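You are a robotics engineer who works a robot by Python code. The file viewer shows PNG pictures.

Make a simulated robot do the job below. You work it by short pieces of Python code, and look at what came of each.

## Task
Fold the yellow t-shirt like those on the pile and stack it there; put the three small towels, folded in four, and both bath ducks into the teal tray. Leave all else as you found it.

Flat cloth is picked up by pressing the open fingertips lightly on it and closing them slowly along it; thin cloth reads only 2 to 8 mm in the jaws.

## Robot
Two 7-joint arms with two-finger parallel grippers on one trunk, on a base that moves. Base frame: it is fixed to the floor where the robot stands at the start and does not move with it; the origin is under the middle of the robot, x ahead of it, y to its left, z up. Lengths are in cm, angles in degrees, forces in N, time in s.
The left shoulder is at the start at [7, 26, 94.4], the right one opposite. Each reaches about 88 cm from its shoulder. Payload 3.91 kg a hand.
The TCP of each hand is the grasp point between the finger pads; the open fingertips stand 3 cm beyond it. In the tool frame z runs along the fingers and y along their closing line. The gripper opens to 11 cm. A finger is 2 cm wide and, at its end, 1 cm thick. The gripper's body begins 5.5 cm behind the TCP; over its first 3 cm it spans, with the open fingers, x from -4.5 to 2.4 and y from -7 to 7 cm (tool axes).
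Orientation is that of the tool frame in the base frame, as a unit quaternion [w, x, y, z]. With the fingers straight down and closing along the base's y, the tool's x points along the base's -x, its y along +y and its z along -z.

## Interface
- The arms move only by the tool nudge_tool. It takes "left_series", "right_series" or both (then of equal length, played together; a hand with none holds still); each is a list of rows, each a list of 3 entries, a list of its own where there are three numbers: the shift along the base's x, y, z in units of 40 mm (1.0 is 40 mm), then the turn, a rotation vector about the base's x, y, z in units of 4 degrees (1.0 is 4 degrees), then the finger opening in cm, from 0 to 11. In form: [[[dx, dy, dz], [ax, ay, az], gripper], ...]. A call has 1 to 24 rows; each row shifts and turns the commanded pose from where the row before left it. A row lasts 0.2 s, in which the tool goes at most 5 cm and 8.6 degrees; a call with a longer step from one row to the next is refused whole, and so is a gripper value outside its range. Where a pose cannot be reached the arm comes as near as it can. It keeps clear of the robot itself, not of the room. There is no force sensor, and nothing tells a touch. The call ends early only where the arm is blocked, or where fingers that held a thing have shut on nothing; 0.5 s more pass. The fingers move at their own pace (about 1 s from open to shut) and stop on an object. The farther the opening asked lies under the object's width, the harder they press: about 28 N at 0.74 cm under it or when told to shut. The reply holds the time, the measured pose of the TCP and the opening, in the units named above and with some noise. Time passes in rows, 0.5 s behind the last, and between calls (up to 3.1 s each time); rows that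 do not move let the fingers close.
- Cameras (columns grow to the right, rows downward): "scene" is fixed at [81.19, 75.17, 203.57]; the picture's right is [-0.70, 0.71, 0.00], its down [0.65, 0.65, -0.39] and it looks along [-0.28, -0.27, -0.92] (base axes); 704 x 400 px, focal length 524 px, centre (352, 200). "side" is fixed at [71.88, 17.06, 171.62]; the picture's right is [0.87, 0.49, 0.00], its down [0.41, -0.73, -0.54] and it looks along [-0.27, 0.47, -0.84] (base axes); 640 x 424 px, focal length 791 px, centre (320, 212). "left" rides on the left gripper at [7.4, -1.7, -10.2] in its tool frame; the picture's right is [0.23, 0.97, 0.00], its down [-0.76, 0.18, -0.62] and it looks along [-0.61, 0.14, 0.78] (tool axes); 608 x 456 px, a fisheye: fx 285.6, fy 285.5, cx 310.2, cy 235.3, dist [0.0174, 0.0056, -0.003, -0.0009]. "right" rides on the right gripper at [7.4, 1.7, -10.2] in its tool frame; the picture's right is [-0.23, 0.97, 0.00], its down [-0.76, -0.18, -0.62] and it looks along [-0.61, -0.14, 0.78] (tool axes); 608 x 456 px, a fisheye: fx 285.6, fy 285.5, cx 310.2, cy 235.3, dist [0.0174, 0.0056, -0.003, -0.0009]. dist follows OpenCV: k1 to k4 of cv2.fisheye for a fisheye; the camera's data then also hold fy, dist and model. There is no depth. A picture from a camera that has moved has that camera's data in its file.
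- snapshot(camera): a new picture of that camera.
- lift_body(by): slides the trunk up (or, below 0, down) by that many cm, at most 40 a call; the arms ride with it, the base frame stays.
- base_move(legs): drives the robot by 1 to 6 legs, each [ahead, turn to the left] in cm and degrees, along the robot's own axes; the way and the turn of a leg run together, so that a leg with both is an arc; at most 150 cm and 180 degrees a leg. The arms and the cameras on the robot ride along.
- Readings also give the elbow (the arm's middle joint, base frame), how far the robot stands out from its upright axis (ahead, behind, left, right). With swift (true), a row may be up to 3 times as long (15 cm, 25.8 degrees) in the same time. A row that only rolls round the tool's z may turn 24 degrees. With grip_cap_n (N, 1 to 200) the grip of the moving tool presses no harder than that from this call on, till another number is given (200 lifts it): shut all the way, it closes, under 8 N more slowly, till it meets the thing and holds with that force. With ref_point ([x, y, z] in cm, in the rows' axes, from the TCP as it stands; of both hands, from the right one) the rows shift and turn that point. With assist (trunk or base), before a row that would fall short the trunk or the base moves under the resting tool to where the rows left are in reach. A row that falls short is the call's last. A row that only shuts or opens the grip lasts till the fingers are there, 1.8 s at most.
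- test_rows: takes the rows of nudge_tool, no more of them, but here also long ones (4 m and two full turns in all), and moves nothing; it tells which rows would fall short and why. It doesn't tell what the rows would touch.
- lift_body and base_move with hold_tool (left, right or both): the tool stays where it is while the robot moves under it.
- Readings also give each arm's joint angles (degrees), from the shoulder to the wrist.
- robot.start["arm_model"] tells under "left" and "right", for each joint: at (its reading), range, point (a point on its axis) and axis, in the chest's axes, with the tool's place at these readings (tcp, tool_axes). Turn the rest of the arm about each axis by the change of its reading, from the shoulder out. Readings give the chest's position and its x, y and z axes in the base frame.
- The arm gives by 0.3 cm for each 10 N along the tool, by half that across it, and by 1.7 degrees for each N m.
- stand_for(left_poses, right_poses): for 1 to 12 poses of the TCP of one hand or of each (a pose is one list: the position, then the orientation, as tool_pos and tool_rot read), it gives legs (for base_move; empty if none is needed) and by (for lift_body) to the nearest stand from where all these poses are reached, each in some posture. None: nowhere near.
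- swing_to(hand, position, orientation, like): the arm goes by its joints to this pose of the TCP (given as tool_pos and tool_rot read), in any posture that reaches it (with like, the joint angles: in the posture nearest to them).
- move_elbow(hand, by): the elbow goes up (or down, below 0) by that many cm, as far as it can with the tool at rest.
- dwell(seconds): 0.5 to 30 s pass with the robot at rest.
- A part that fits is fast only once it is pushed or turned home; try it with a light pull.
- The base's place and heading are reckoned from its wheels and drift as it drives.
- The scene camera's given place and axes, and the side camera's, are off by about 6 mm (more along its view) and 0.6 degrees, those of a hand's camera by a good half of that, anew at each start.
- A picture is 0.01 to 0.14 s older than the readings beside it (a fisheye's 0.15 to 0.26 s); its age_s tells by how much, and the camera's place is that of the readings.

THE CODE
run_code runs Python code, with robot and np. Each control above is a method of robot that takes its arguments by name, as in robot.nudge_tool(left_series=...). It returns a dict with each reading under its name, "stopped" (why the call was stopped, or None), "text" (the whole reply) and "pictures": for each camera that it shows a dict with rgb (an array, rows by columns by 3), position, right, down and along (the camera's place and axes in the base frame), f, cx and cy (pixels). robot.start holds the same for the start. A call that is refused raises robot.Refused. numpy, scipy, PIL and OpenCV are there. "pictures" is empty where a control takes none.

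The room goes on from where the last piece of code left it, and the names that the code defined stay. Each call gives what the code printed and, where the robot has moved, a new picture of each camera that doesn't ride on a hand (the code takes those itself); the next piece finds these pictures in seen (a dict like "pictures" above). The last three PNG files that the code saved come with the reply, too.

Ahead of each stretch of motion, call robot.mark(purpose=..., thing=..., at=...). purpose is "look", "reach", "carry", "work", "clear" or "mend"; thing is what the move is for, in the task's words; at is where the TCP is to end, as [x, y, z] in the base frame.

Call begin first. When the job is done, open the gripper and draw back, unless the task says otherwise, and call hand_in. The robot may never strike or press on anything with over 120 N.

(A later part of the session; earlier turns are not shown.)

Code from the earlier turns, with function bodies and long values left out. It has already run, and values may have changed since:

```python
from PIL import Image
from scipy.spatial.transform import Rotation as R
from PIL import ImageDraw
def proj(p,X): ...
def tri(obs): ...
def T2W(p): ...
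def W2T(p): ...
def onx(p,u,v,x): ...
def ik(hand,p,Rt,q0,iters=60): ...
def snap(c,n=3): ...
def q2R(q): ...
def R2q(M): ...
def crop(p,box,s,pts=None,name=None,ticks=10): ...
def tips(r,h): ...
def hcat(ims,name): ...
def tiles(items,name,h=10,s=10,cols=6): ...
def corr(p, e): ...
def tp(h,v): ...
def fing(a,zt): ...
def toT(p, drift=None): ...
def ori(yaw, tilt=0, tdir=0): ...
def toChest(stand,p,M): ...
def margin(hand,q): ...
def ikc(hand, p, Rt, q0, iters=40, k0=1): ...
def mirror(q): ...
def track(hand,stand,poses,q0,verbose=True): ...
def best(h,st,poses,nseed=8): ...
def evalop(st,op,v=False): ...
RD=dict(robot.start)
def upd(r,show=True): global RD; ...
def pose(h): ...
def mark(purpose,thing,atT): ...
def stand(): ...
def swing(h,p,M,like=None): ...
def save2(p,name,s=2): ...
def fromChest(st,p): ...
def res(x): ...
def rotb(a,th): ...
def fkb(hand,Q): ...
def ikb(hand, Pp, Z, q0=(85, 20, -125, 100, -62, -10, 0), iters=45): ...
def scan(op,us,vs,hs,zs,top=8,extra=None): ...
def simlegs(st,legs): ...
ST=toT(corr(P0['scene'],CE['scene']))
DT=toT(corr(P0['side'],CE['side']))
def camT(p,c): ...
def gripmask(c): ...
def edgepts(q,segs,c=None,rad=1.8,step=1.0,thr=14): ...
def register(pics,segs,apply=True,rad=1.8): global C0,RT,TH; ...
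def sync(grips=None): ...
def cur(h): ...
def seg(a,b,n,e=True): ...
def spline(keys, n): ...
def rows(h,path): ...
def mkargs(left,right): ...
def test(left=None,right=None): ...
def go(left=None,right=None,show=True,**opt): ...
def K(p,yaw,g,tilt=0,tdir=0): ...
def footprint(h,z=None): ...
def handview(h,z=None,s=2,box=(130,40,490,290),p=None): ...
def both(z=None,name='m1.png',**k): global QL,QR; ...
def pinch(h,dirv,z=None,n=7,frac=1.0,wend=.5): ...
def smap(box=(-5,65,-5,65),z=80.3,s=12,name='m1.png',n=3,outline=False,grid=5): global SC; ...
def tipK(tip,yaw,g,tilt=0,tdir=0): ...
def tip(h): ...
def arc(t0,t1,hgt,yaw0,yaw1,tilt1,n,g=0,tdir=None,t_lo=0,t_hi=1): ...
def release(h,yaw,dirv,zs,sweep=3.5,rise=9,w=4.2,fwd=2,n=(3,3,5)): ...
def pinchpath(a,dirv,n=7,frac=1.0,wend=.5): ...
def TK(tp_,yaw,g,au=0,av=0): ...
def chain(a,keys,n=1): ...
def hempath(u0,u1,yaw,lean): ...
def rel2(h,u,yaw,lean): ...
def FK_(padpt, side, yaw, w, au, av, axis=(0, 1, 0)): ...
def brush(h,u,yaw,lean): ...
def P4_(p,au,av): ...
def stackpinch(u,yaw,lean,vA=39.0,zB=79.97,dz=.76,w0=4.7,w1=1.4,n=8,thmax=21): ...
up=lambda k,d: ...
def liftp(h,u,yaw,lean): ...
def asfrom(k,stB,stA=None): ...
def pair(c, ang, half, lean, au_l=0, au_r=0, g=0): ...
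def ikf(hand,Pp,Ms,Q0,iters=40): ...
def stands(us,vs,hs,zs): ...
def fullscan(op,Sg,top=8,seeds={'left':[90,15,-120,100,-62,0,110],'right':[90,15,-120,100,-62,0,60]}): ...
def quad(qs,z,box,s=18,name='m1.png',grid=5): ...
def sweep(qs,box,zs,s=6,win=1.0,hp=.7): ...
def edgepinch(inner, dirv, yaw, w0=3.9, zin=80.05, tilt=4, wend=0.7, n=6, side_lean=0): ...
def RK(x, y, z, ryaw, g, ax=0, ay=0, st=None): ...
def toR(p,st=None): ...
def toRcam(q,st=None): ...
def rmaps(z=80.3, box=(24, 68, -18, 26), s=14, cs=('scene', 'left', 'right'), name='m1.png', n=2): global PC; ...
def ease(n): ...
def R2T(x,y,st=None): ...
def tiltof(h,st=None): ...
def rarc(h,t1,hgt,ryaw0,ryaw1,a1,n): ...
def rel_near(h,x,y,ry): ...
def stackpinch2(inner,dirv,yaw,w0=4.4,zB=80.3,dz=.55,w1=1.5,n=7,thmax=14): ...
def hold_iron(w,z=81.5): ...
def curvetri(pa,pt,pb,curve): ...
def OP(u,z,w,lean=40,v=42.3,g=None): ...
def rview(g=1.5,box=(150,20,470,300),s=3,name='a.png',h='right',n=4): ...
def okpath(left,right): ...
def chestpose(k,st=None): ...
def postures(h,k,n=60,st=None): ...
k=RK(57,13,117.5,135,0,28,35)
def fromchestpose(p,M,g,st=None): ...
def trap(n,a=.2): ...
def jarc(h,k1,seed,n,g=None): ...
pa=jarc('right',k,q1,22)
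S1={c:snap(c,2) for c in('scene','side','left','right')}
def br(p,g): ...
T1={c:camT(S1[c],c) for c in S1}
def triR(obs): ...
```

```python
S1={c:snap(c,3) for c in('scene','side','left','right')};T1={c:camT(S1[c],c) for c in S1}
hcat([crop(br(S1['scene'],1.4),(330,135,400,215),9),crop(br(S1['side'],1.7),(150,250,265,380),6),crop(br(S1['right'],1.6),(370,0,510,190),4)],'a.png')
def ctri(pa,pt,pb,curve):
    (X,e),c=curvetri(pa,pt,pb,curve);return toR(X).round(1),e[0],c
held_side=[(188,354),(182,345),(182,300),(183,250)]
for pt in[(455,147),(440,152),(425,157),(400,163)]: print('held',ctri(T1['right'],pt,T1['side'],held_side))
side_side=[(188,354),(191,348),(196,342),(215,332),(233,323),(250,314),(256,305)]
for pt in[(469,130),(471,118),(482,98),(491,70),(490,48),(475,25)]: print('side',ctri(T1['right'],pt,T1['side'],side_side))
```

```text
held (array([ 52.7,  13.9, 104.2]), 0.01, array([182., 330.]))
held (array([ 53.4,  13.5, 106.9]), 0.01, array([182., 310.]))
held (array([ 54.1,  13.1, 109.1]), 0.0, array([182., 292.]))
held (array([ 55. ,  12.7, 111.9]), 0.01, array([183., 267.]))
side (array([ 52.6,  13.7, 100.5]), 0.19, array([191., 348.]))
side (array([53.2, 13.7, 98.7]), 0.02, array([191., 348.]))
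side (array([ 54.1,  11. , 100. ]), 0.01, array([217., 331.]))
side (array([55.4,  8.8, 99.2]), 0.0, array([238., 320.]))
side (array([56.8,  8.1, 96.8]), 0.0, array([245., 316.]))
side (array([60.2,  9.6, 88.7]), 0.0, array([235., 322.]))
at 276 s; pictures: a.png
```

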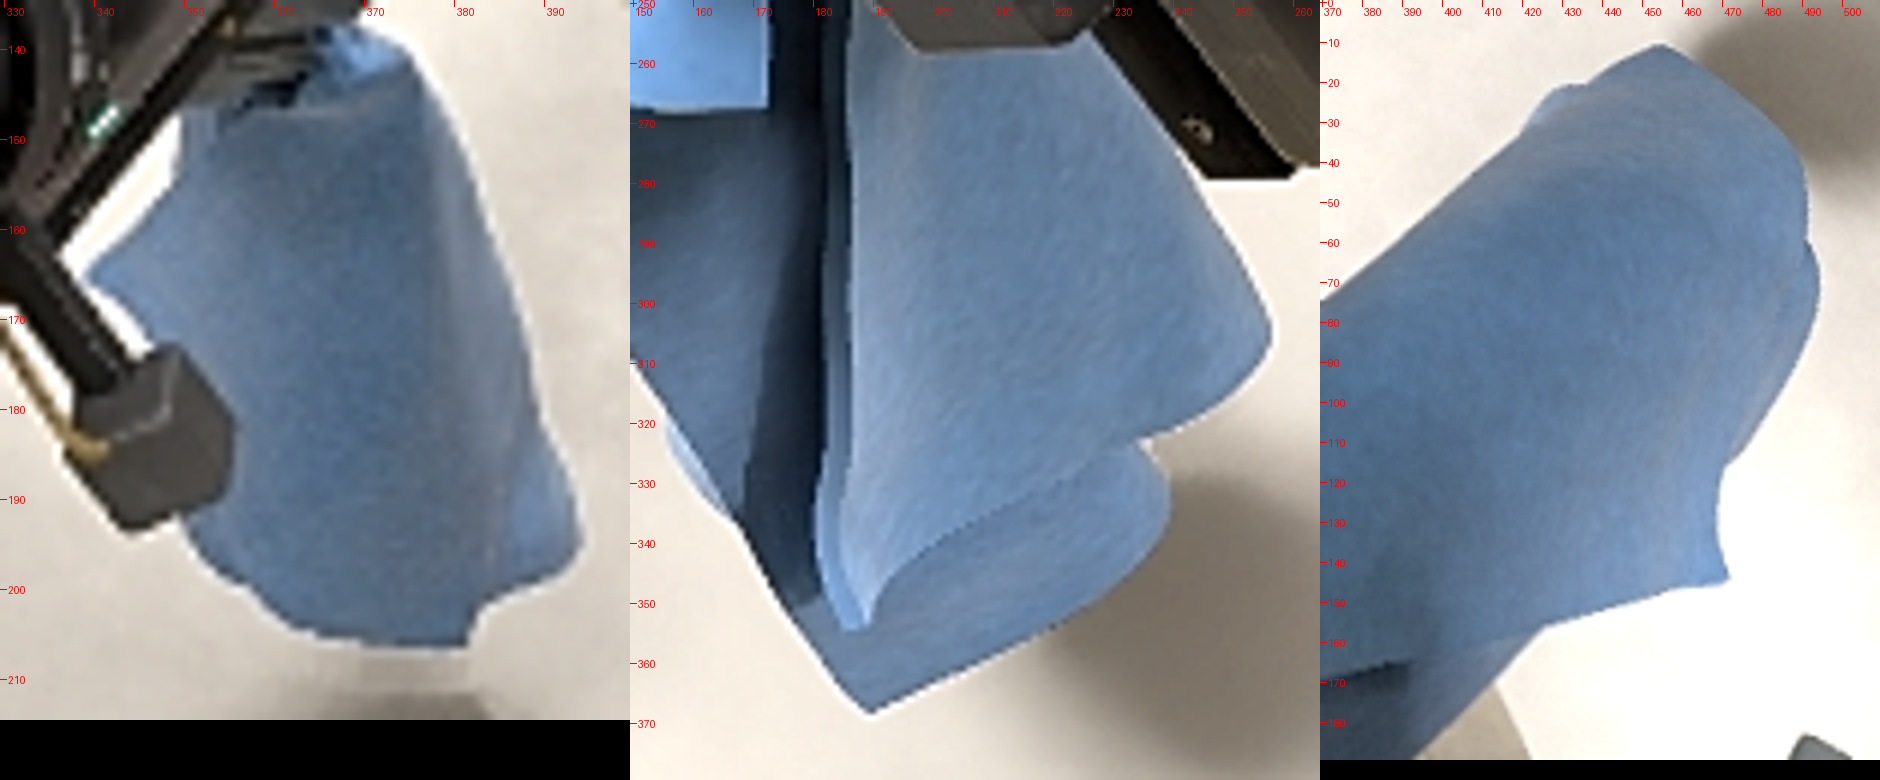

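```python
def AK(tipR,ry,lean,g,back=0,ld=None):
    ld=ry if ld is None else ld
    k=RK(*tipR,ry,g,lean*np.cos(np.radians(ld)),lean*np.sin(np.radians(ld)));return (k[0]-back*k[1][:,2],k[1],g)
gB=(53.5,12.3,101.7)
kp=AK(gB,-40,65,3.5,5.5);kg=AK(gB,-40,65,3.5)
pa=seg(cur('left'),kp,22);test(pa+seg(kp,kg,2),None)
print([toR(k[0]+3*k[1][:,2]).round(0) for k in pa[::4]])
p,M=chestpose(kg);print(ik('left',p,M,RD['left_joint angles']))
```

```text
left_series 24 max step 2.7 cm 7.6 deg
every row is in reach
[array([42., 22., 93.]), array([43., 21., 95.]), array([44., 19., 97.]), array([ 46.,  17., 100.]), array([ 48.,  16., 102.]), array([ 50.,  16., 104.])]
(array([ 62.01910565,  52.49330891, -94.99986364, 127.31710318,
         2.92736444, -39.10844415,  70.7490329 ]), np.float64(0.004739870345926565))
at 276 s; pictures: scene, side
```

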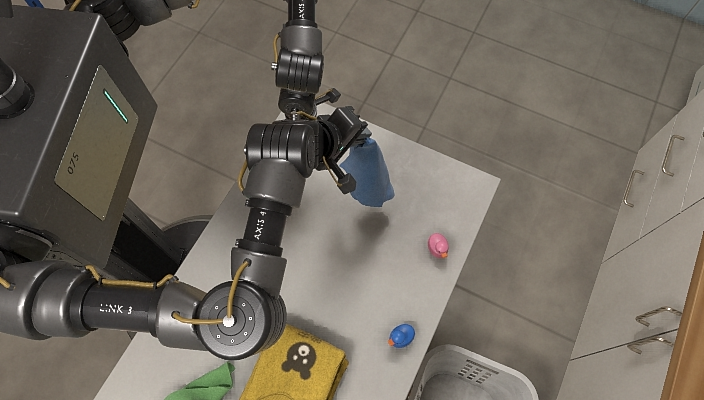

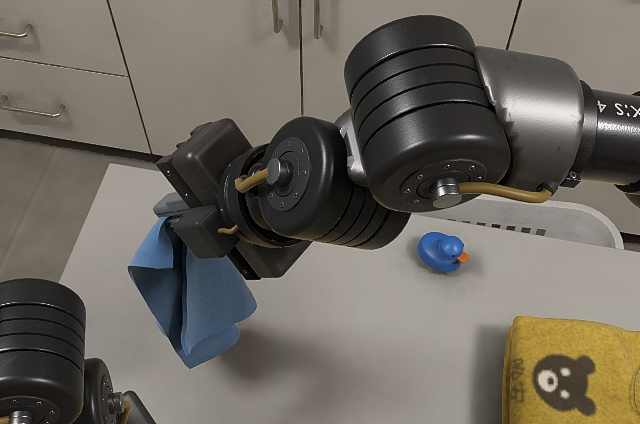

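```python
mark('mend','blue towel',kg[0])
r=go(pa+[pa[-1]],None)
S2={c:snap(c,2) for c in('scene','side','left','right')};T2={c:camT(S2[c],c) for c in S2}
def fingerlines(h,k=None):
    p,M,g=k or pose(h);out=[]
    for s in(-1,1): out.append(np.array([p+M@[a,s*g/2,b] for a,b in[(-1,0),(-1,3),(1,3),(1,0)]]))
    return out
def draw(q,box,s,polys,g=1.5,pts=None):
    im=crop(br(q,g),box,s,ticks=20);d=ImageDraw.Draw(im)
    for Q in polys:
        uv=(proj(q,Q)-box[:2]+.5)*s;d.line([tuple(a) for a in uv],fill='red')
    if pts is not None:
        for u,v in (proj(q,np.array(pts))-box[:2]+.5)*s: d.ellipse([u-3,v-3,u+3,v+3],outline='yellow')
    return im
def RP(x,y,z): return np.r_[R2T(x,y),z]
Bp=[RP(51.5,13.8,101.3)]
hcat([draw(T2['left'],(180,40,440,320),3,fingerlines('left',kg),pts=Bp),draw(T2['side'],(90,250,280,424),4,fingerlines('left',kg),pts=Bp)],'a.png')
```

```text
left [ 22.88  22.55 105.27] yaw 68.6 z [ 0.32  0.85 -0.42] w 3.53 [63, 60, -97, 136, 4, -40, 70]
right [ 25.84  32.   119.62] yaw -114.4 z [-0.67  0.24 -0.71] w 0.4 [94, 5, -76, 97, -68, -23, 41]
t 280.7 base [ 54.7 -16.9] 108.9 chest z 129.96 out [58.0, 28.0, 64.0, 33.0] stopped None
   left meas-cmd [-0.02  0.04 -0.02] rot [0.  0.2 0.1]
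at 281 s; pictures: scene, side, a.png
```

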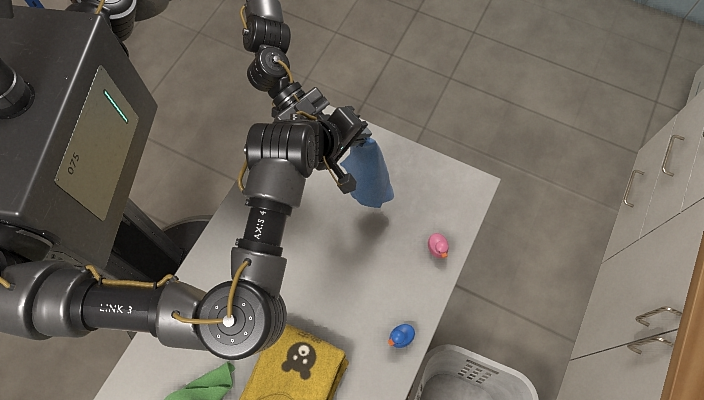

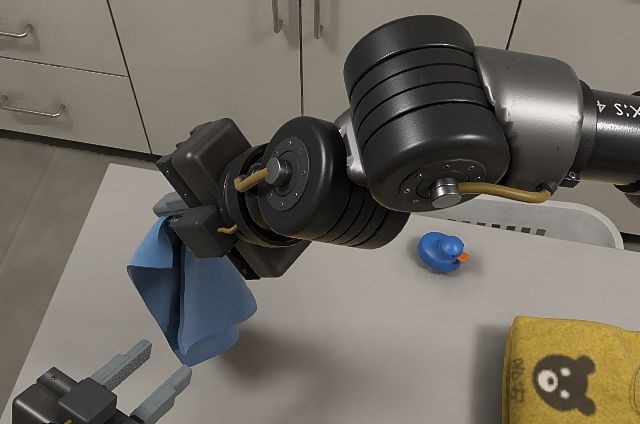

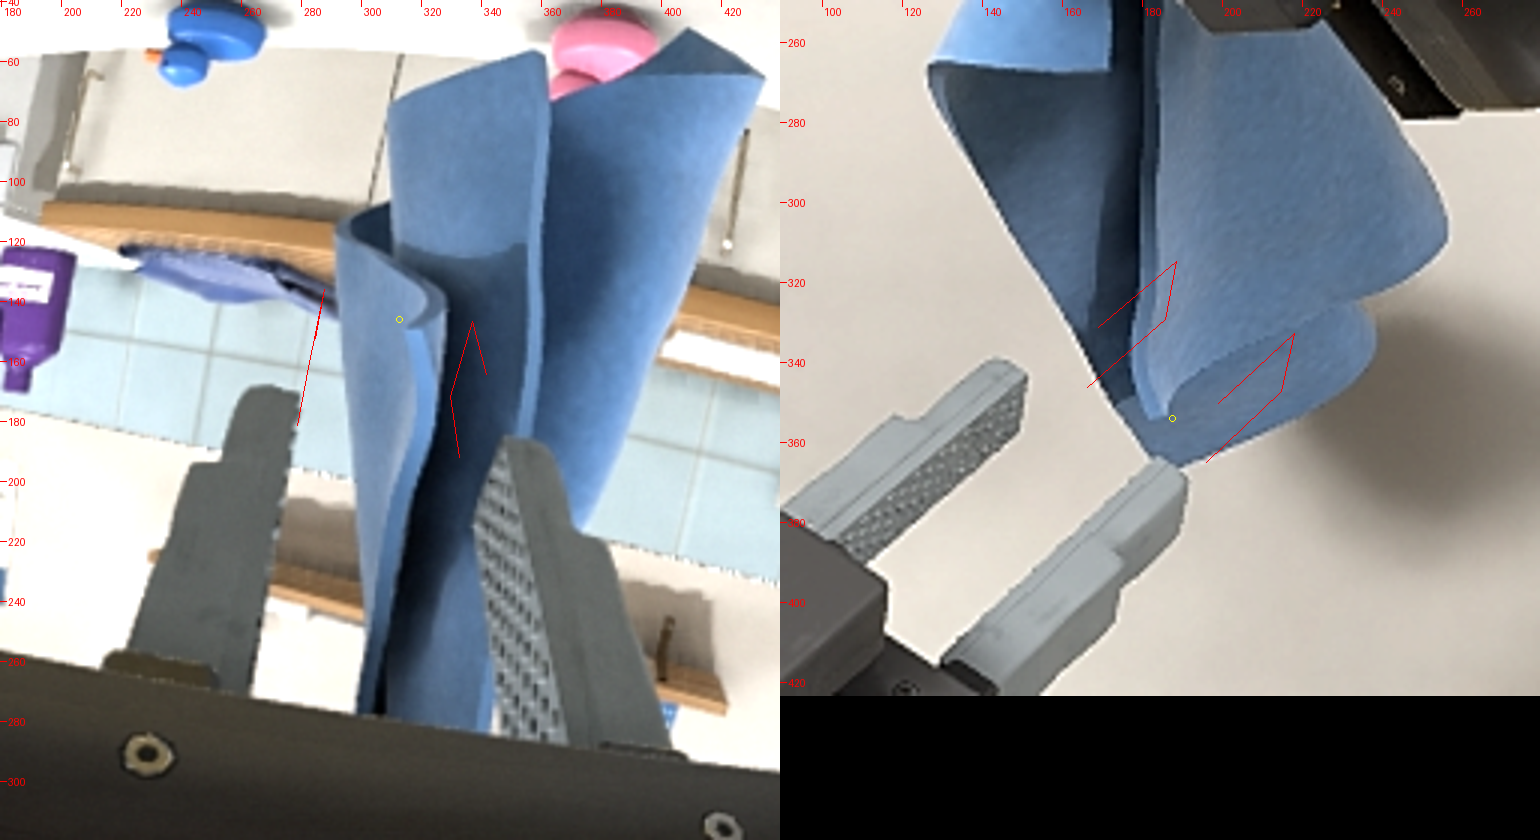

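```python
sh=RP(np.cos(np.radians(50)),np.sin(np.radians(50)),0)-RP(0,0,0)
kg2=(kg[0]+.3*sh,kg[1],3.1)
mark('mend','blue towel',kg2[0])
pa=seg(cur('left'),kg2,4)+[(kg2[0],kg2[1],0)]
r=go(pa,None)
S2={c:snap(c,2) for c in('scene','side','left','right')};T2={c:camT(S2[c],c) for c in S2}
hcat([draw(T2['left'],(180,40,440,320),3,[]),draw(T2['side'],(90,250,280,424),4,[])],'a.png')
```

```text
left [ 24.36  27.26 102.97] yaw 68.7 z [ 0.33  0.85 -0.42] w 0.3 [64, 53, -97, 127, 4, -39, 71]
right [ 25.84  32.   119.62] yaw -114.4 z [-0.67  0.24 -0.71] w 0.4 [94, 5, -76, 97, -68, -23, 41]
t 282.6 base [ 54.7 -16.9] 108.9 chest z 129.96 out [58.0, 28.0, 61.0, 33.0] stopped None
   left meas-cmd [-0.06 -0.01  0.  ] rot [ 0.1  0.1 -0. ]
at 283 s; pictures: scene, side, a.png
```

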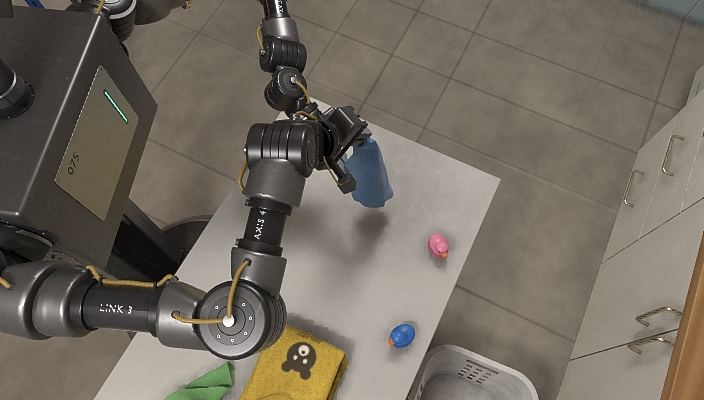

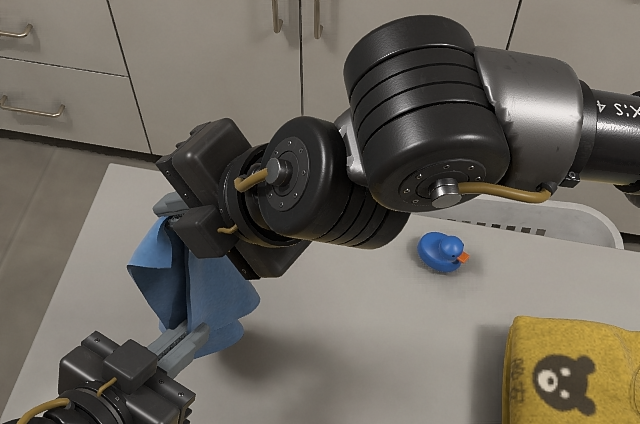

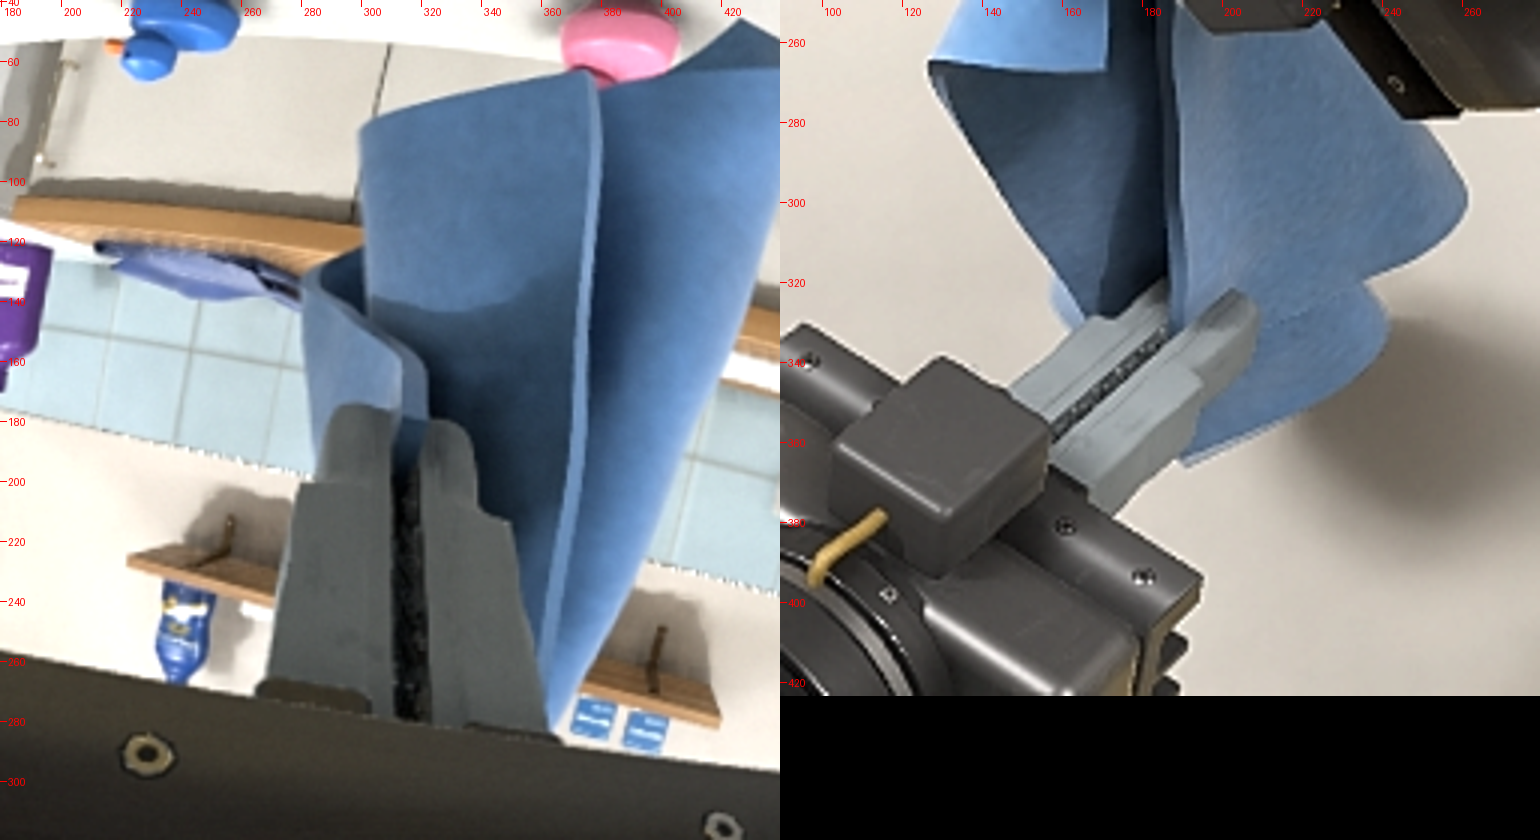

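```python
L=[cur('left'),RK(53,14.5,107,-55,0,30,-35),RK(52.5,14,114,-78,0,12,-18),RK(52,12,118,-90,0,5,-8)]
Rr=[cur('right'),RK(55,3,118,128,0,27,36),RK(52,-2,110,115,0,22,42),RK(51,3,102,100,0,15,50)]
pl=spline(L,16);pr=spline(Rr,16)
tp_=lambda k:k[0]+3*k[1][:,2]
print([round(np.linalg.norm(tp_(a)-tp_(b)),1) for a,b in zip(pl,pr)])
ko=(pr[-1][0],pr[-1][1],3.5);kb=RK(47,-8,100,85,3.5,12,56)
pr2=pr+[ko]+seg(ko,kb,6)
test(pl,pr2)
```

```text
[np.float64(15.8), np.float64(15.5), np.float64(15.3), np.float64(15.3), np.float64(15.7), np.float64(16.1), np.float64(16.0), np.float64(16.0), np.float64(16.3), np.float64(16.5), np.float64(16.8), np.float64(17.2), np.float64(17.5), np.float64(17.8), np.float64(18.1), np.float64(18.4)]
left_series 23 max step 1.5 cm 6.3 deg
right_series 23 max step 3.4 cm 4.8 deg
every row is in reach
at 284 s; pictures: scene, side
```

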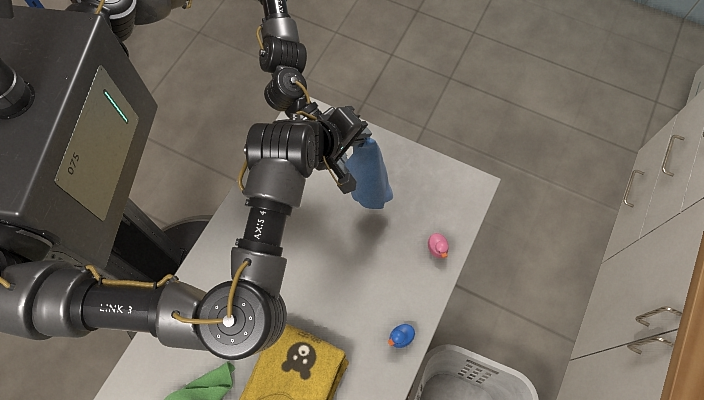

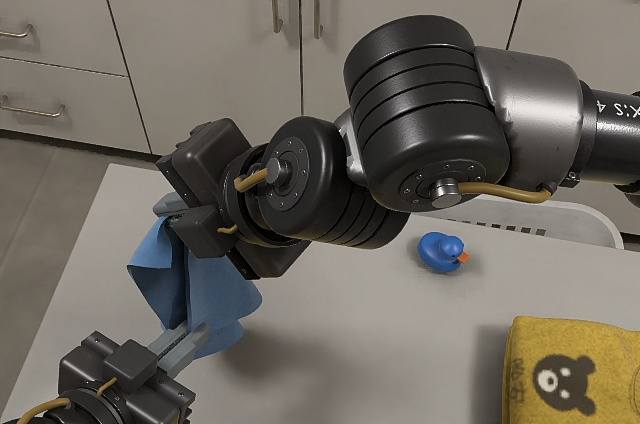

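```python
Rr=[cur('right'),RK(55,4,117,128,0,27,36),RK(52,0.5,111.5,115,0,22,42),RK(51,5,104.7,100,0,15,50)]
pr=spline(Rr,16)
print([float(round(np.linalg.norm(tp_(a)-tp_(b)),1)) for a,b in zip(pl,pr)])
ko=(pr[-1][0],pr[-1][1],3.5);kb=RK(47,-7,102,85,3.5,12,56)
pr2=pr+[ko]+seg(ko,kb,6)
if okpath(pl,pr2)=='OK':
    mark('mend','blue towel',pl[-1][0])
    r=go(pl,pr2+[kb])
    S2={c:snap(c,1) for c in('scene','side','left','right')};T2={c:camT(S2[c],c) for c in S2}
    hcat([Image.fromarray(S2['left']['rgb']),Image.fromarray(S2['right']['rgb'])],'b.png')
else: print(okpath(pl,pr2))
```

```text
[15.7, 15.2, 14.8, 14.7, 14.8, 14.8, 14.4, 14.1, 13.9, 13.7, 13.7, 13.9, 14.1, 14.4, 14.7, 15.1]
left [ 26.06  28.03 120.89] yaw 18.8 z [ 0.11  0.13 -0.99] w 0.3 [123, 22, -107, 105, -69, 24, 86]
right [ 48.55  30.09 103.61] yaw -160.2 z [-0.83 -0.1  -0.54] w 3.53 [54, 46, -63, 121, -45, -6, 61]
t 290.0 base [ 54.7 -16.9] 108.9 chest z 129.97 out [57.0, 28.0, 44.0, 59.0] stopped None
   left meas-cmd [-0.07  0.04 -0.07] rot [ 0.1 -0.1  0.2]
   right meas-cmd [ 0.01 -0.02 -0.01] rot [ 0.1 -0.1 -0.1]
at 290 s; pictures: scene, side, b.png
```

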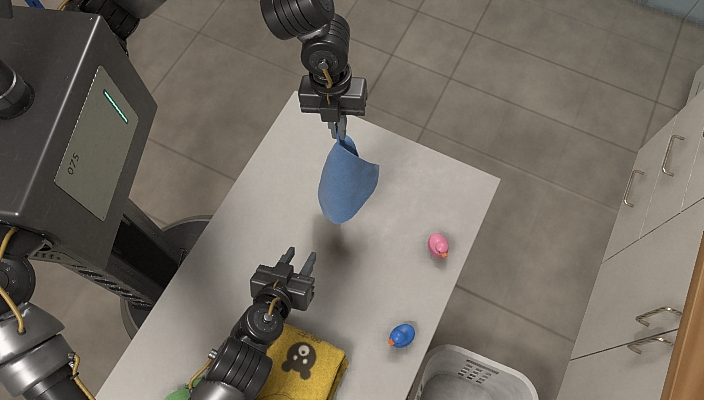

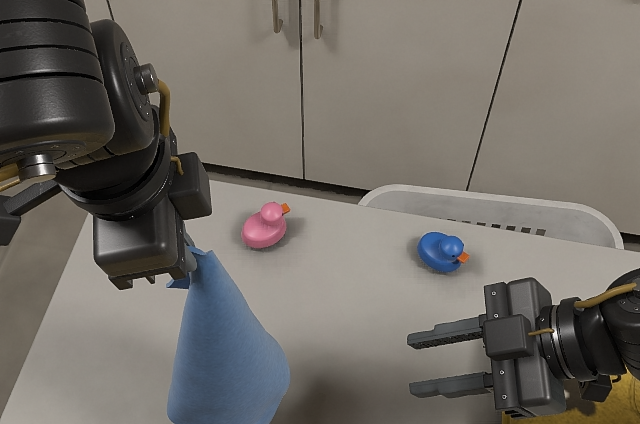

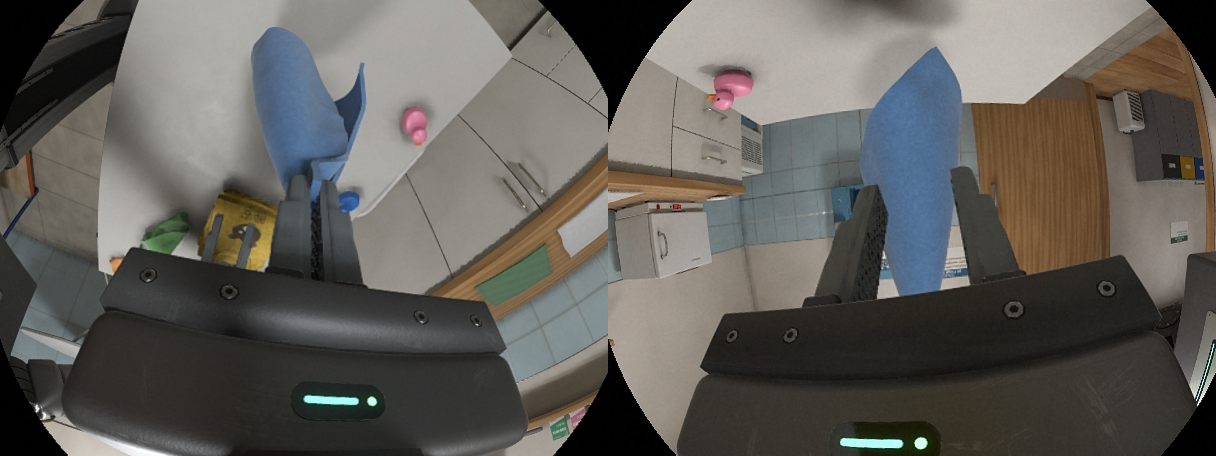

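```python
for i in range(6): snap('side',1)
S2={c:snap(c,2) for c in('scene','side','left','right')};T2={c:camT(S2[c],c) for c in S2}
hcat([draw(T2['scene'],(300,115,400,245),7,[],1.3),draw(T2['side'],(150,230,320,424),4,[],1.4)],'a.png')
hcat([draw(T2['left'],(230,10,400,220),4,[],1.4),draw(T2['right'],(230,30,400,300),3,[],1.4)],'b.png')
```

```text
at 295 s; pictures: a.png, b.png
```

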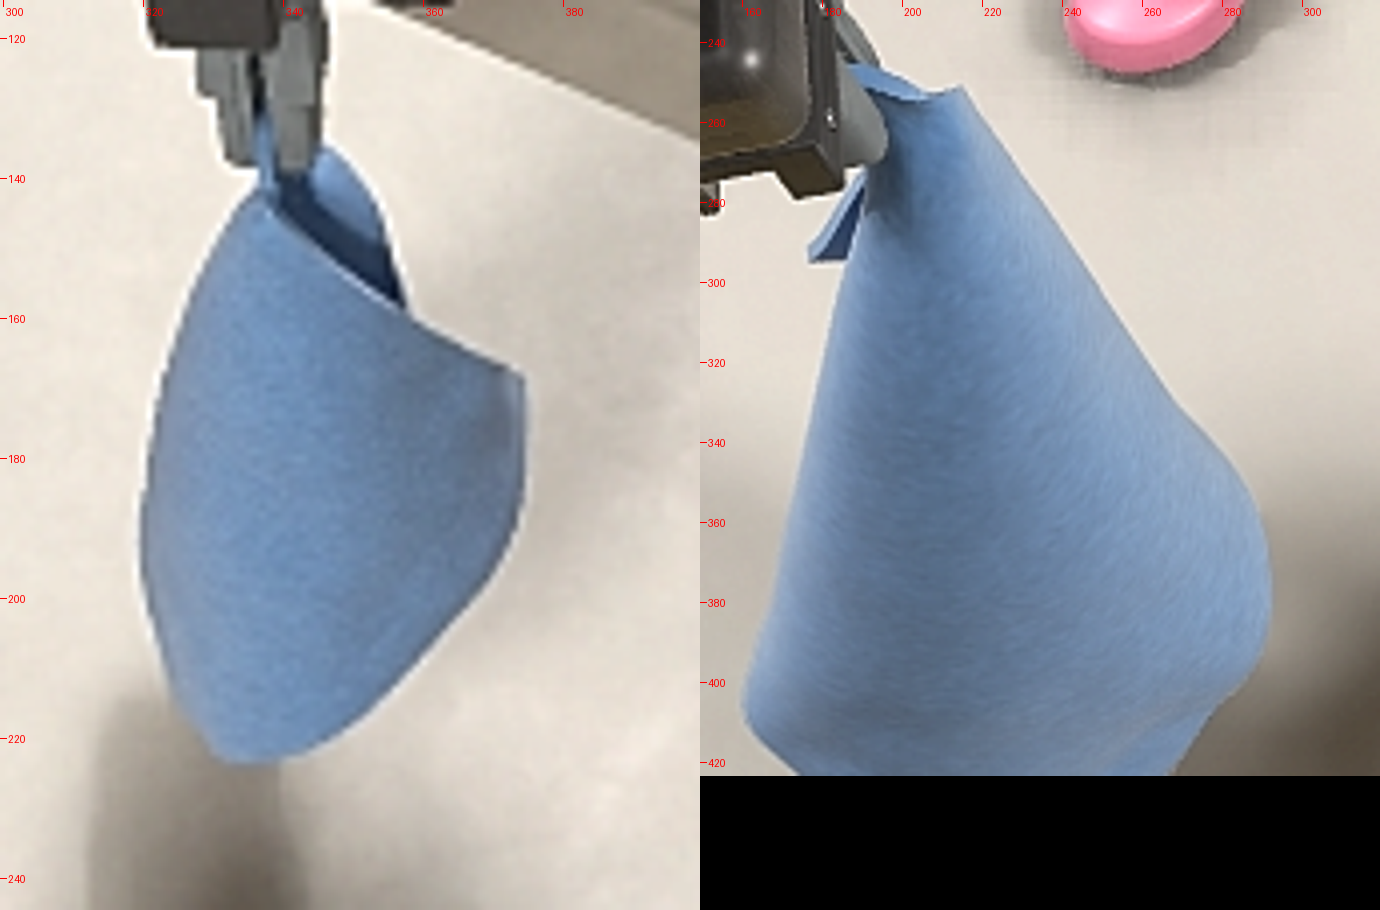

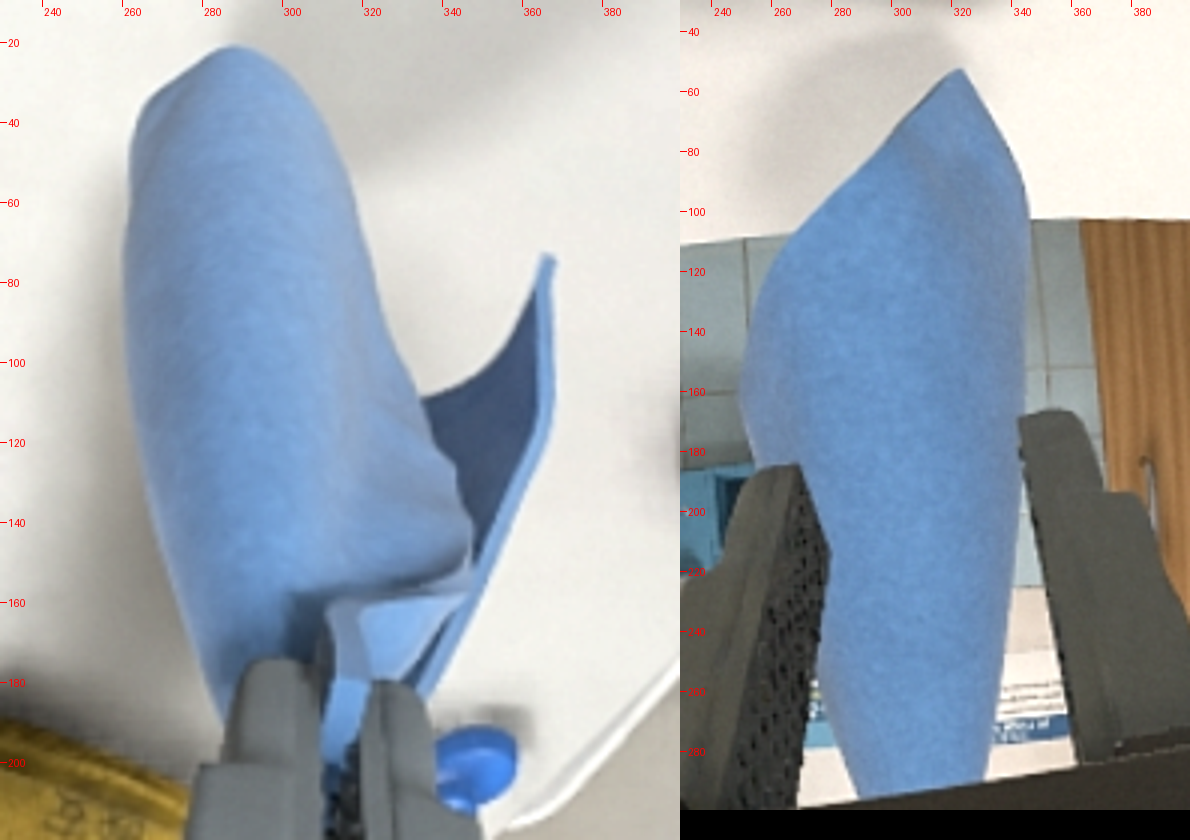

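```python
print('A',triR([(T2['scene'],374,168),(T2['left'],366,73),(T2['side'],176,293)]),triR([(T2['scene'],374,168),(T2['left'],366,73)]))
low=[(374,168),(374.5,180),(373,190),(368,199),(358,209),(346,219),(335,223)]
for pt in[(360,88),(352,101),(343,106),(335,109)]: print('low',ctri(T2['left'],pt,T2['scene'],low))
hi=[(374,168),(366,164),(358,160),(347,152),(338,143)]
for pt in[(365,90),(366,113),(358,132),(348,155),(338,178)]: print('held',ctri(T2['left'],pt,T2['scene'],hi))
print(toR(tip('left')))
```

```text
A (array([59. , 15. , 99.2]), [0.17, 0.39, 0.25]) (array([58.9, 15.1, 98.9]), [0.25, 0.25])
low (array([59.5, 12.3, 95.9]), 0.0, array([374., 185.]))
low (array([59.1, 10.3, 95.7]), 0.01, array([371., 194.]))
low (array([58.5,  9.1, 94.9]), 0.0, array([367., 200.]))
low (array([57.7,  8.2, 94.4]), 0.0, array([363., 204.]))
held (array([ 58.1,  14. , 102.3]), 0.01, array([369., 166.]))
held (array([ 58. ,  12.6, 105.3]), 0.0, array([368., 165.]))
held (array([ 56.9,  11.7, 108. ]), 0.0, array([363., 162.]))
held (array([ 55.8,  10.8, 110.9]), 0.01, array([357., 159.]))
held (array([ 54.8,  10.2, 113.4]), 0.01, array([351., 155.]))
[ 52.  12. 118.]
at 295 s; pictures: none, as the robot has not moved
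```

```python
def spin(h,ang,tipR,n):
    c=cur(h);t0=tp_(c);t1=RP(*tipR);out=[]
    for t in ease(n):
        M=R.from_euler('z',ang*t,degrees=True).as_matrix()@c[1];out.append((t0+(t1-t0)*t-3*M[:,2],M,c[2]))
    return out
def spin2(h,ang,tipR,n):
    c=cur(h);t0=tp_(c);t1=RP(*tipR);out=[]
    for t in trap(n,.15):
        M=R.from_euler('z',ang*t,degrees=True).as_matrix()@c[1];out.append((t0+(t1-t0)*t-3*M[:,2],M,c[2]))
    return out
pl=spin2('left',-172,(55,8,118),24)
gA=(48,6.8,99.5);kp=AK(gA,102,65,3.5,8);kg=AK(gA,102,65,3.5)
pr=seg(cur('right'),kp,24)
test(pl,pr)
print(ik('right',*chestpose(kg),RD['right_joint angles']),ik('left',*chestpose(pl[-1]),[123,22,-107,105,-69,24,-86]))
```

```text
left_series 24 max step 0.3 cm 8.2 deg
right_series 24 max step 0.4 cm 1.3 deg
every row is in reach
(array([ 58.41420389,  22.77632496, -69.34657259,  90.82746793,
       -49.09208447,  16.13899608,  46.55664219]), np.float64(0.0009916608648790513)) (array([ 123.51784771,   -3.86848056, -121.4306949 ,   71.28960496,
        -81.3126848 ,   45.31778858, -106.91356633]), np.float64(0.013169530952941318))
at 297 s; pictures: scene, side
```

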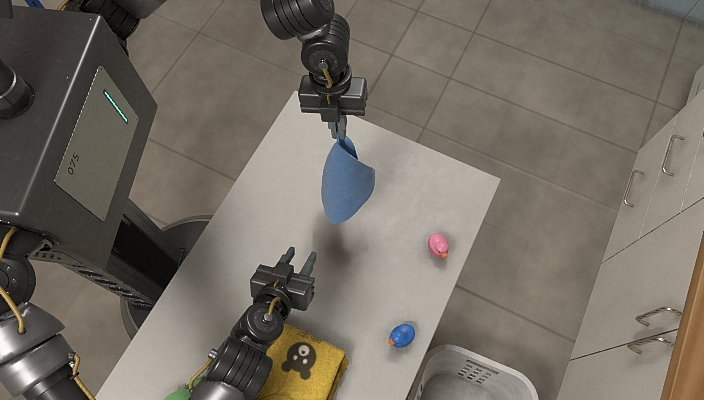

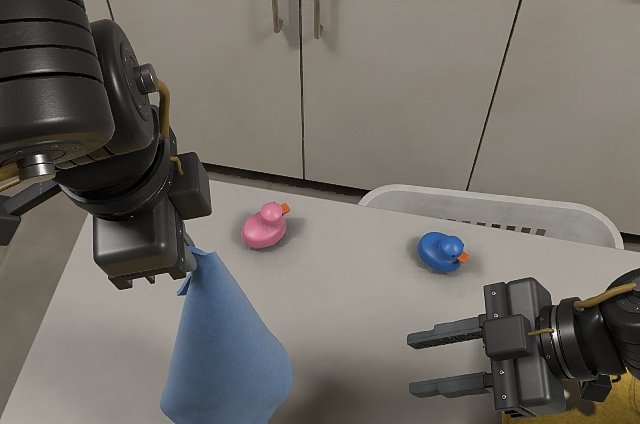

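```python
mark('mend','blue towel',kg[0])
r=go(pl,pr)
for i in range(4): snap('side',1)
S2={c:snap(c,1) for c in('scene','side','left','right')};T2={c:camT(S2[c],c) for c in S2}
hcat([draw(T2['scene'],(290,125,390,255),7,[],1.3),draw(T2['side'],(150,200,400,424),3,[],1.4)],'a.png')
hcat([draw(T2['left'],(230,10,400,220),4,[],1.4),draw(T2['right'],(210,30,420,300),3,fingerlines('right',kg),1.4)],'b.png')
```

```text
left [ 29.45  32.97 120.89] yaw -153.4 z [-0.08 -0.14 -0.99] w 0.3 [129, -6, -133, 77, -65, 53, -98]
right [ 41.18  31.38 104.16] yaw -149.2 z [-0.78 -0.46 -0.42] w 3.53 [61, 31, -67, 94, -52, 23, 47]
t 302.9 base [ 54.7 -16.9] 108.9 chest z 130.05 out [62.0, 28.0, 32.0, 51.0] stopped None
   left meas-cmd [-0.05  0.03 -0.07] rot [-0.1 -0.   0.1]
   right meas-cmd [-0.03 -0.03  0.01] rot [-0.  -0.  -0.1]
at 304 s; pictures: scene, side, a.png, b.png
```

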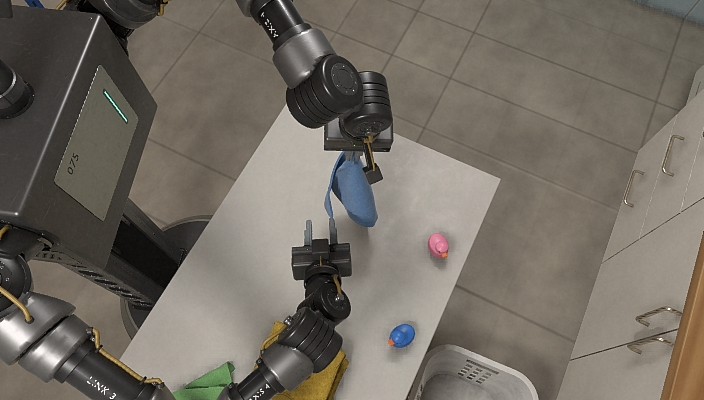

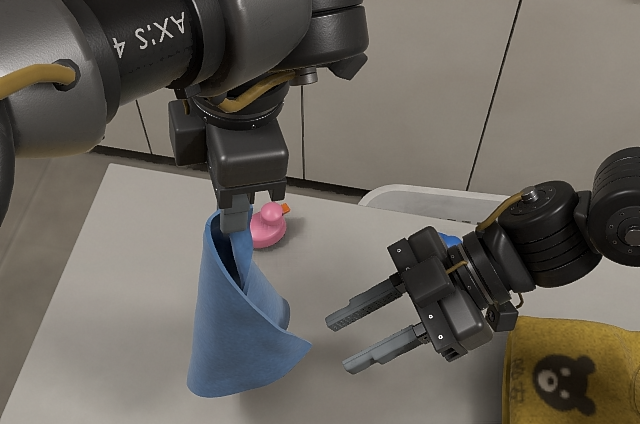

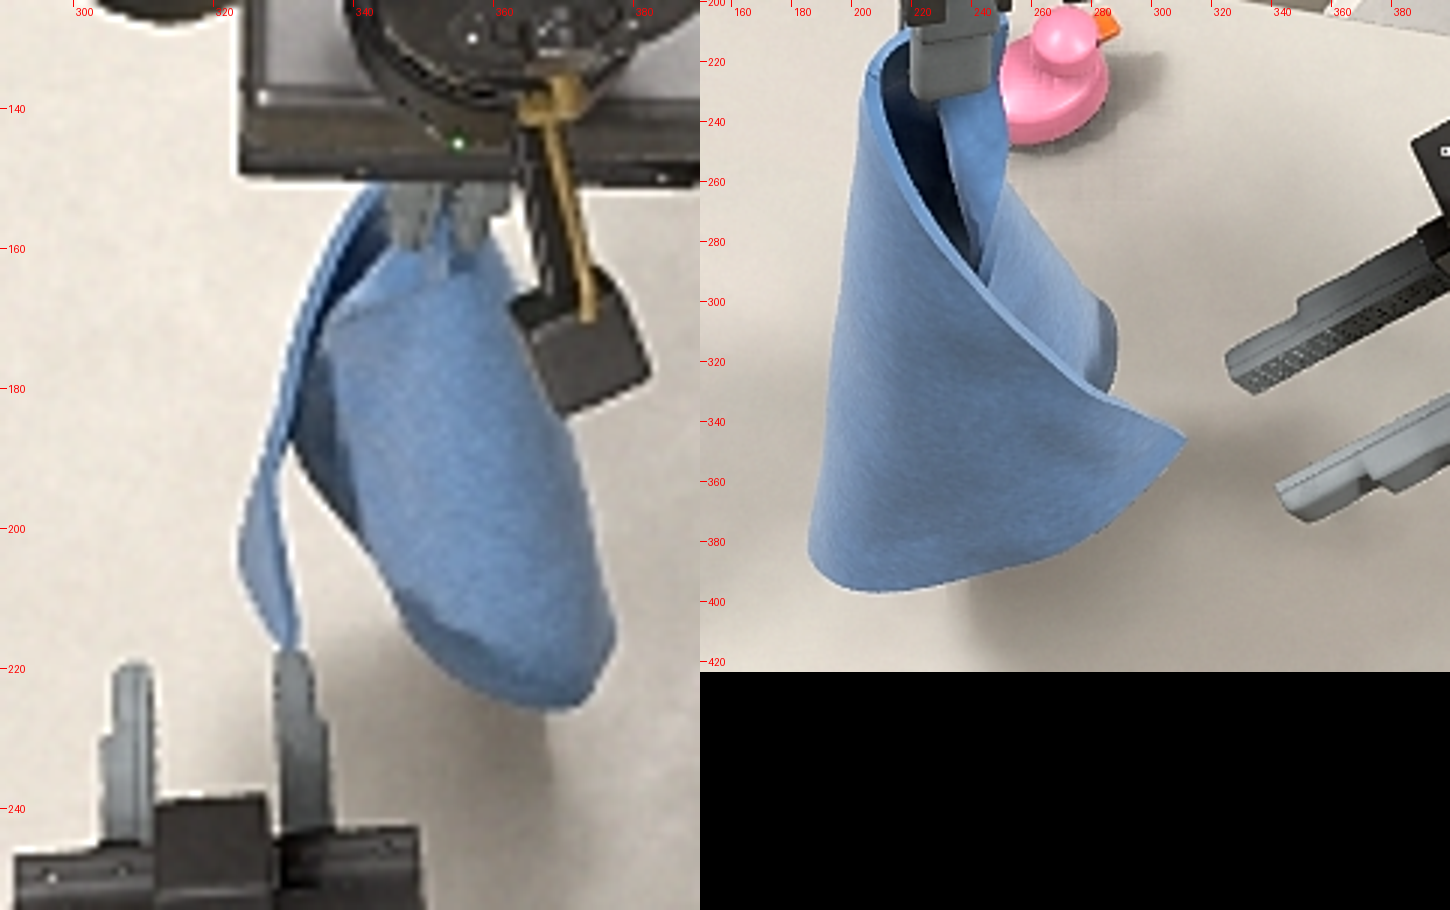

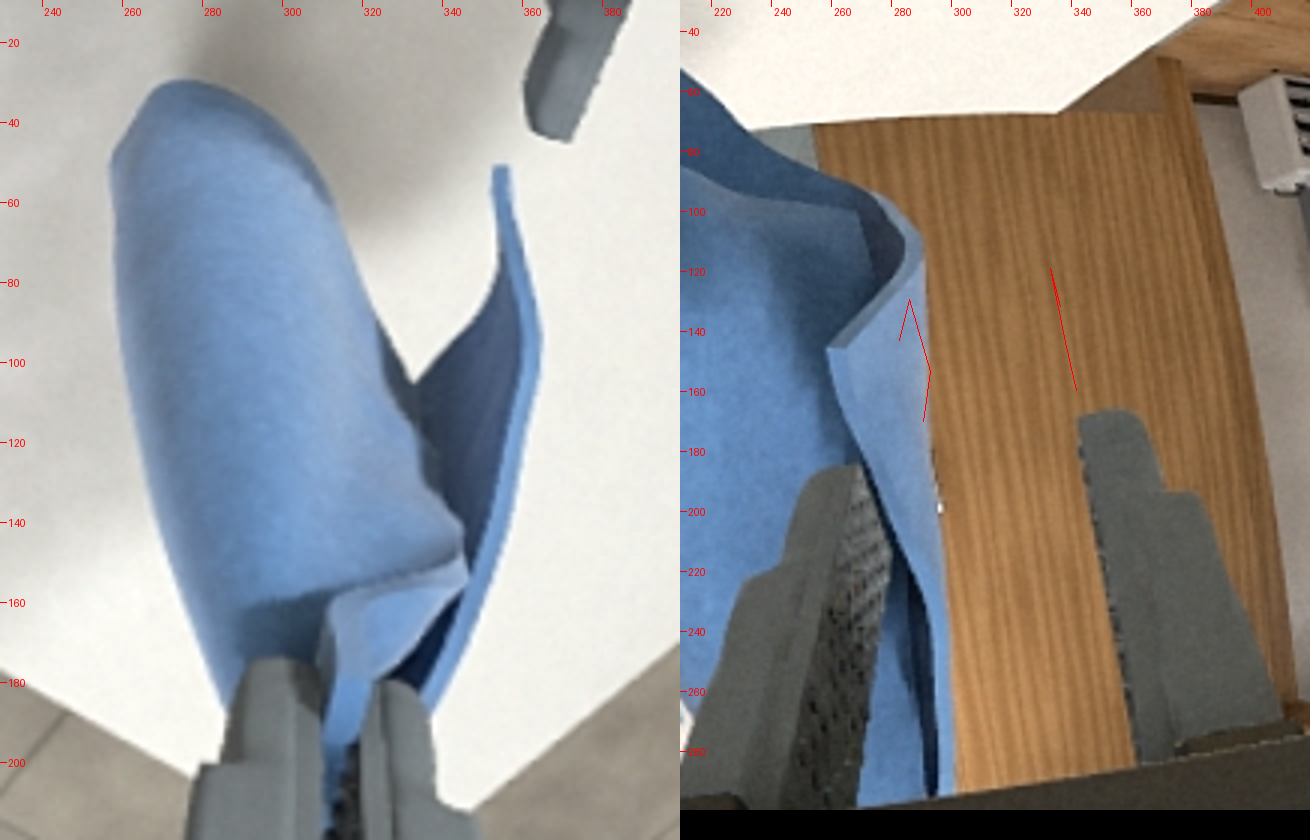

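```python
print('A',triR([(T2['side'],312,345),(T2['left'],355,51),(T2['right'],261,145)]))
low=[(312,345),(300,360),(285,373),(265,384),(240,391),(210,396)]
for pt in[(272,131),(282,120),(286,111),(280,98),(268,91)]: print('low',ctri(T2['right'],pt,T2['side'],low))
hi=[(312,345),(295,337),(280,330),(265,317),(250,300),(230,277)]
for pt in[(264,162),(272,182),(282,205),(292,230),(297,270)]: print('held',ctri(T2['right'],pt,T2['side'],hi))
# is it still?
for i in range(3):
    p=snap('right',1);m=(p['rgb'][100:200,230:310,2].astype(int)-p['rgb'][100:200,230:310,0])>25;print(m.sum(),end=' ')
```

```text
A (array([ 51.5,   2. , 100. ]), [0.16, 0.19, 0.16])
low (array([50.9,  2.7, 99.2]), 0.0, array([304., 354.]))
low (array([50.1,  4. , 98.4]), 0.0, array([292., 367.]))
low (array([49.6,  5.3, 97.6]), 0.0, array([280., 376.]))
low (array([49.5, 11.3, 94.9]), 0.0, array([222., 394.]))
low (array([50.6,  4.5, 96.1]), 0.0, array([287., 371.]))
held (array([ 51.7,   2.9, 100.9]), 0.0, array([301., 340.]))
held (array([ 51.5,   3.5, 102.2]), 0.0, array([295., 337.]))
held (array([ 51.3,   4.2, 103.8]), 0.0, array([287., 333.]))
held (array([ 51. ,   5. , 105.7]), 0.01, array([278., 329.]))
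held (array([ 51.3,   6.5, 109.2]), 0.0, array([260., 311.]))
5334 5291 5298
at 304 s; pictures: none, as the robot has not moved
```

```python
gA=(50.5,4.7,99.9);kg=AK(gA,105,65,4.0);k1=AK(gA,104,65,4.0,6.3)
mark('mend','blue towel',kg[0])
pr=spline([cur('right'),k1,kg],7)+[(kg[0],kg[1],0)]
print(okpath(None,pr))
r=go(None,pr)
S2={c:snap(c,1) for c in('scene','side','left','right')};T2={c:camT(S2[c],c) for c in S2}
hcat([draw(T2['side'],(150,200,400,424),3,[],1.4),draw(T2['right'],(210,30,420,300),3,[],1.4)],'b.png')
```

```text
OK
left [ 29.47  32.97 120.9 ] yaw -153.4 z [-0.08 -0.14 -0.99] w 0.3 [129, -6, -133, 77, -65, 53, -98]
right [ 36.11  30.86 101.12] yaw -146.7 z [-0.75 -0.5  -0.42] w 0.26 [62, 22, -71, 83, -52, 24, 42]
t 306.1 base [ 54.7 -16.9] 108.9 chest z 130.05 out [62.0, 28.0, 32.0, 46.0] stopped None
   right meas-cmd [ 0.02  0.02 -0.05] rot [-0.2 -0.  -0.3]
at 307 s; pictures: scene, side, b.png
```

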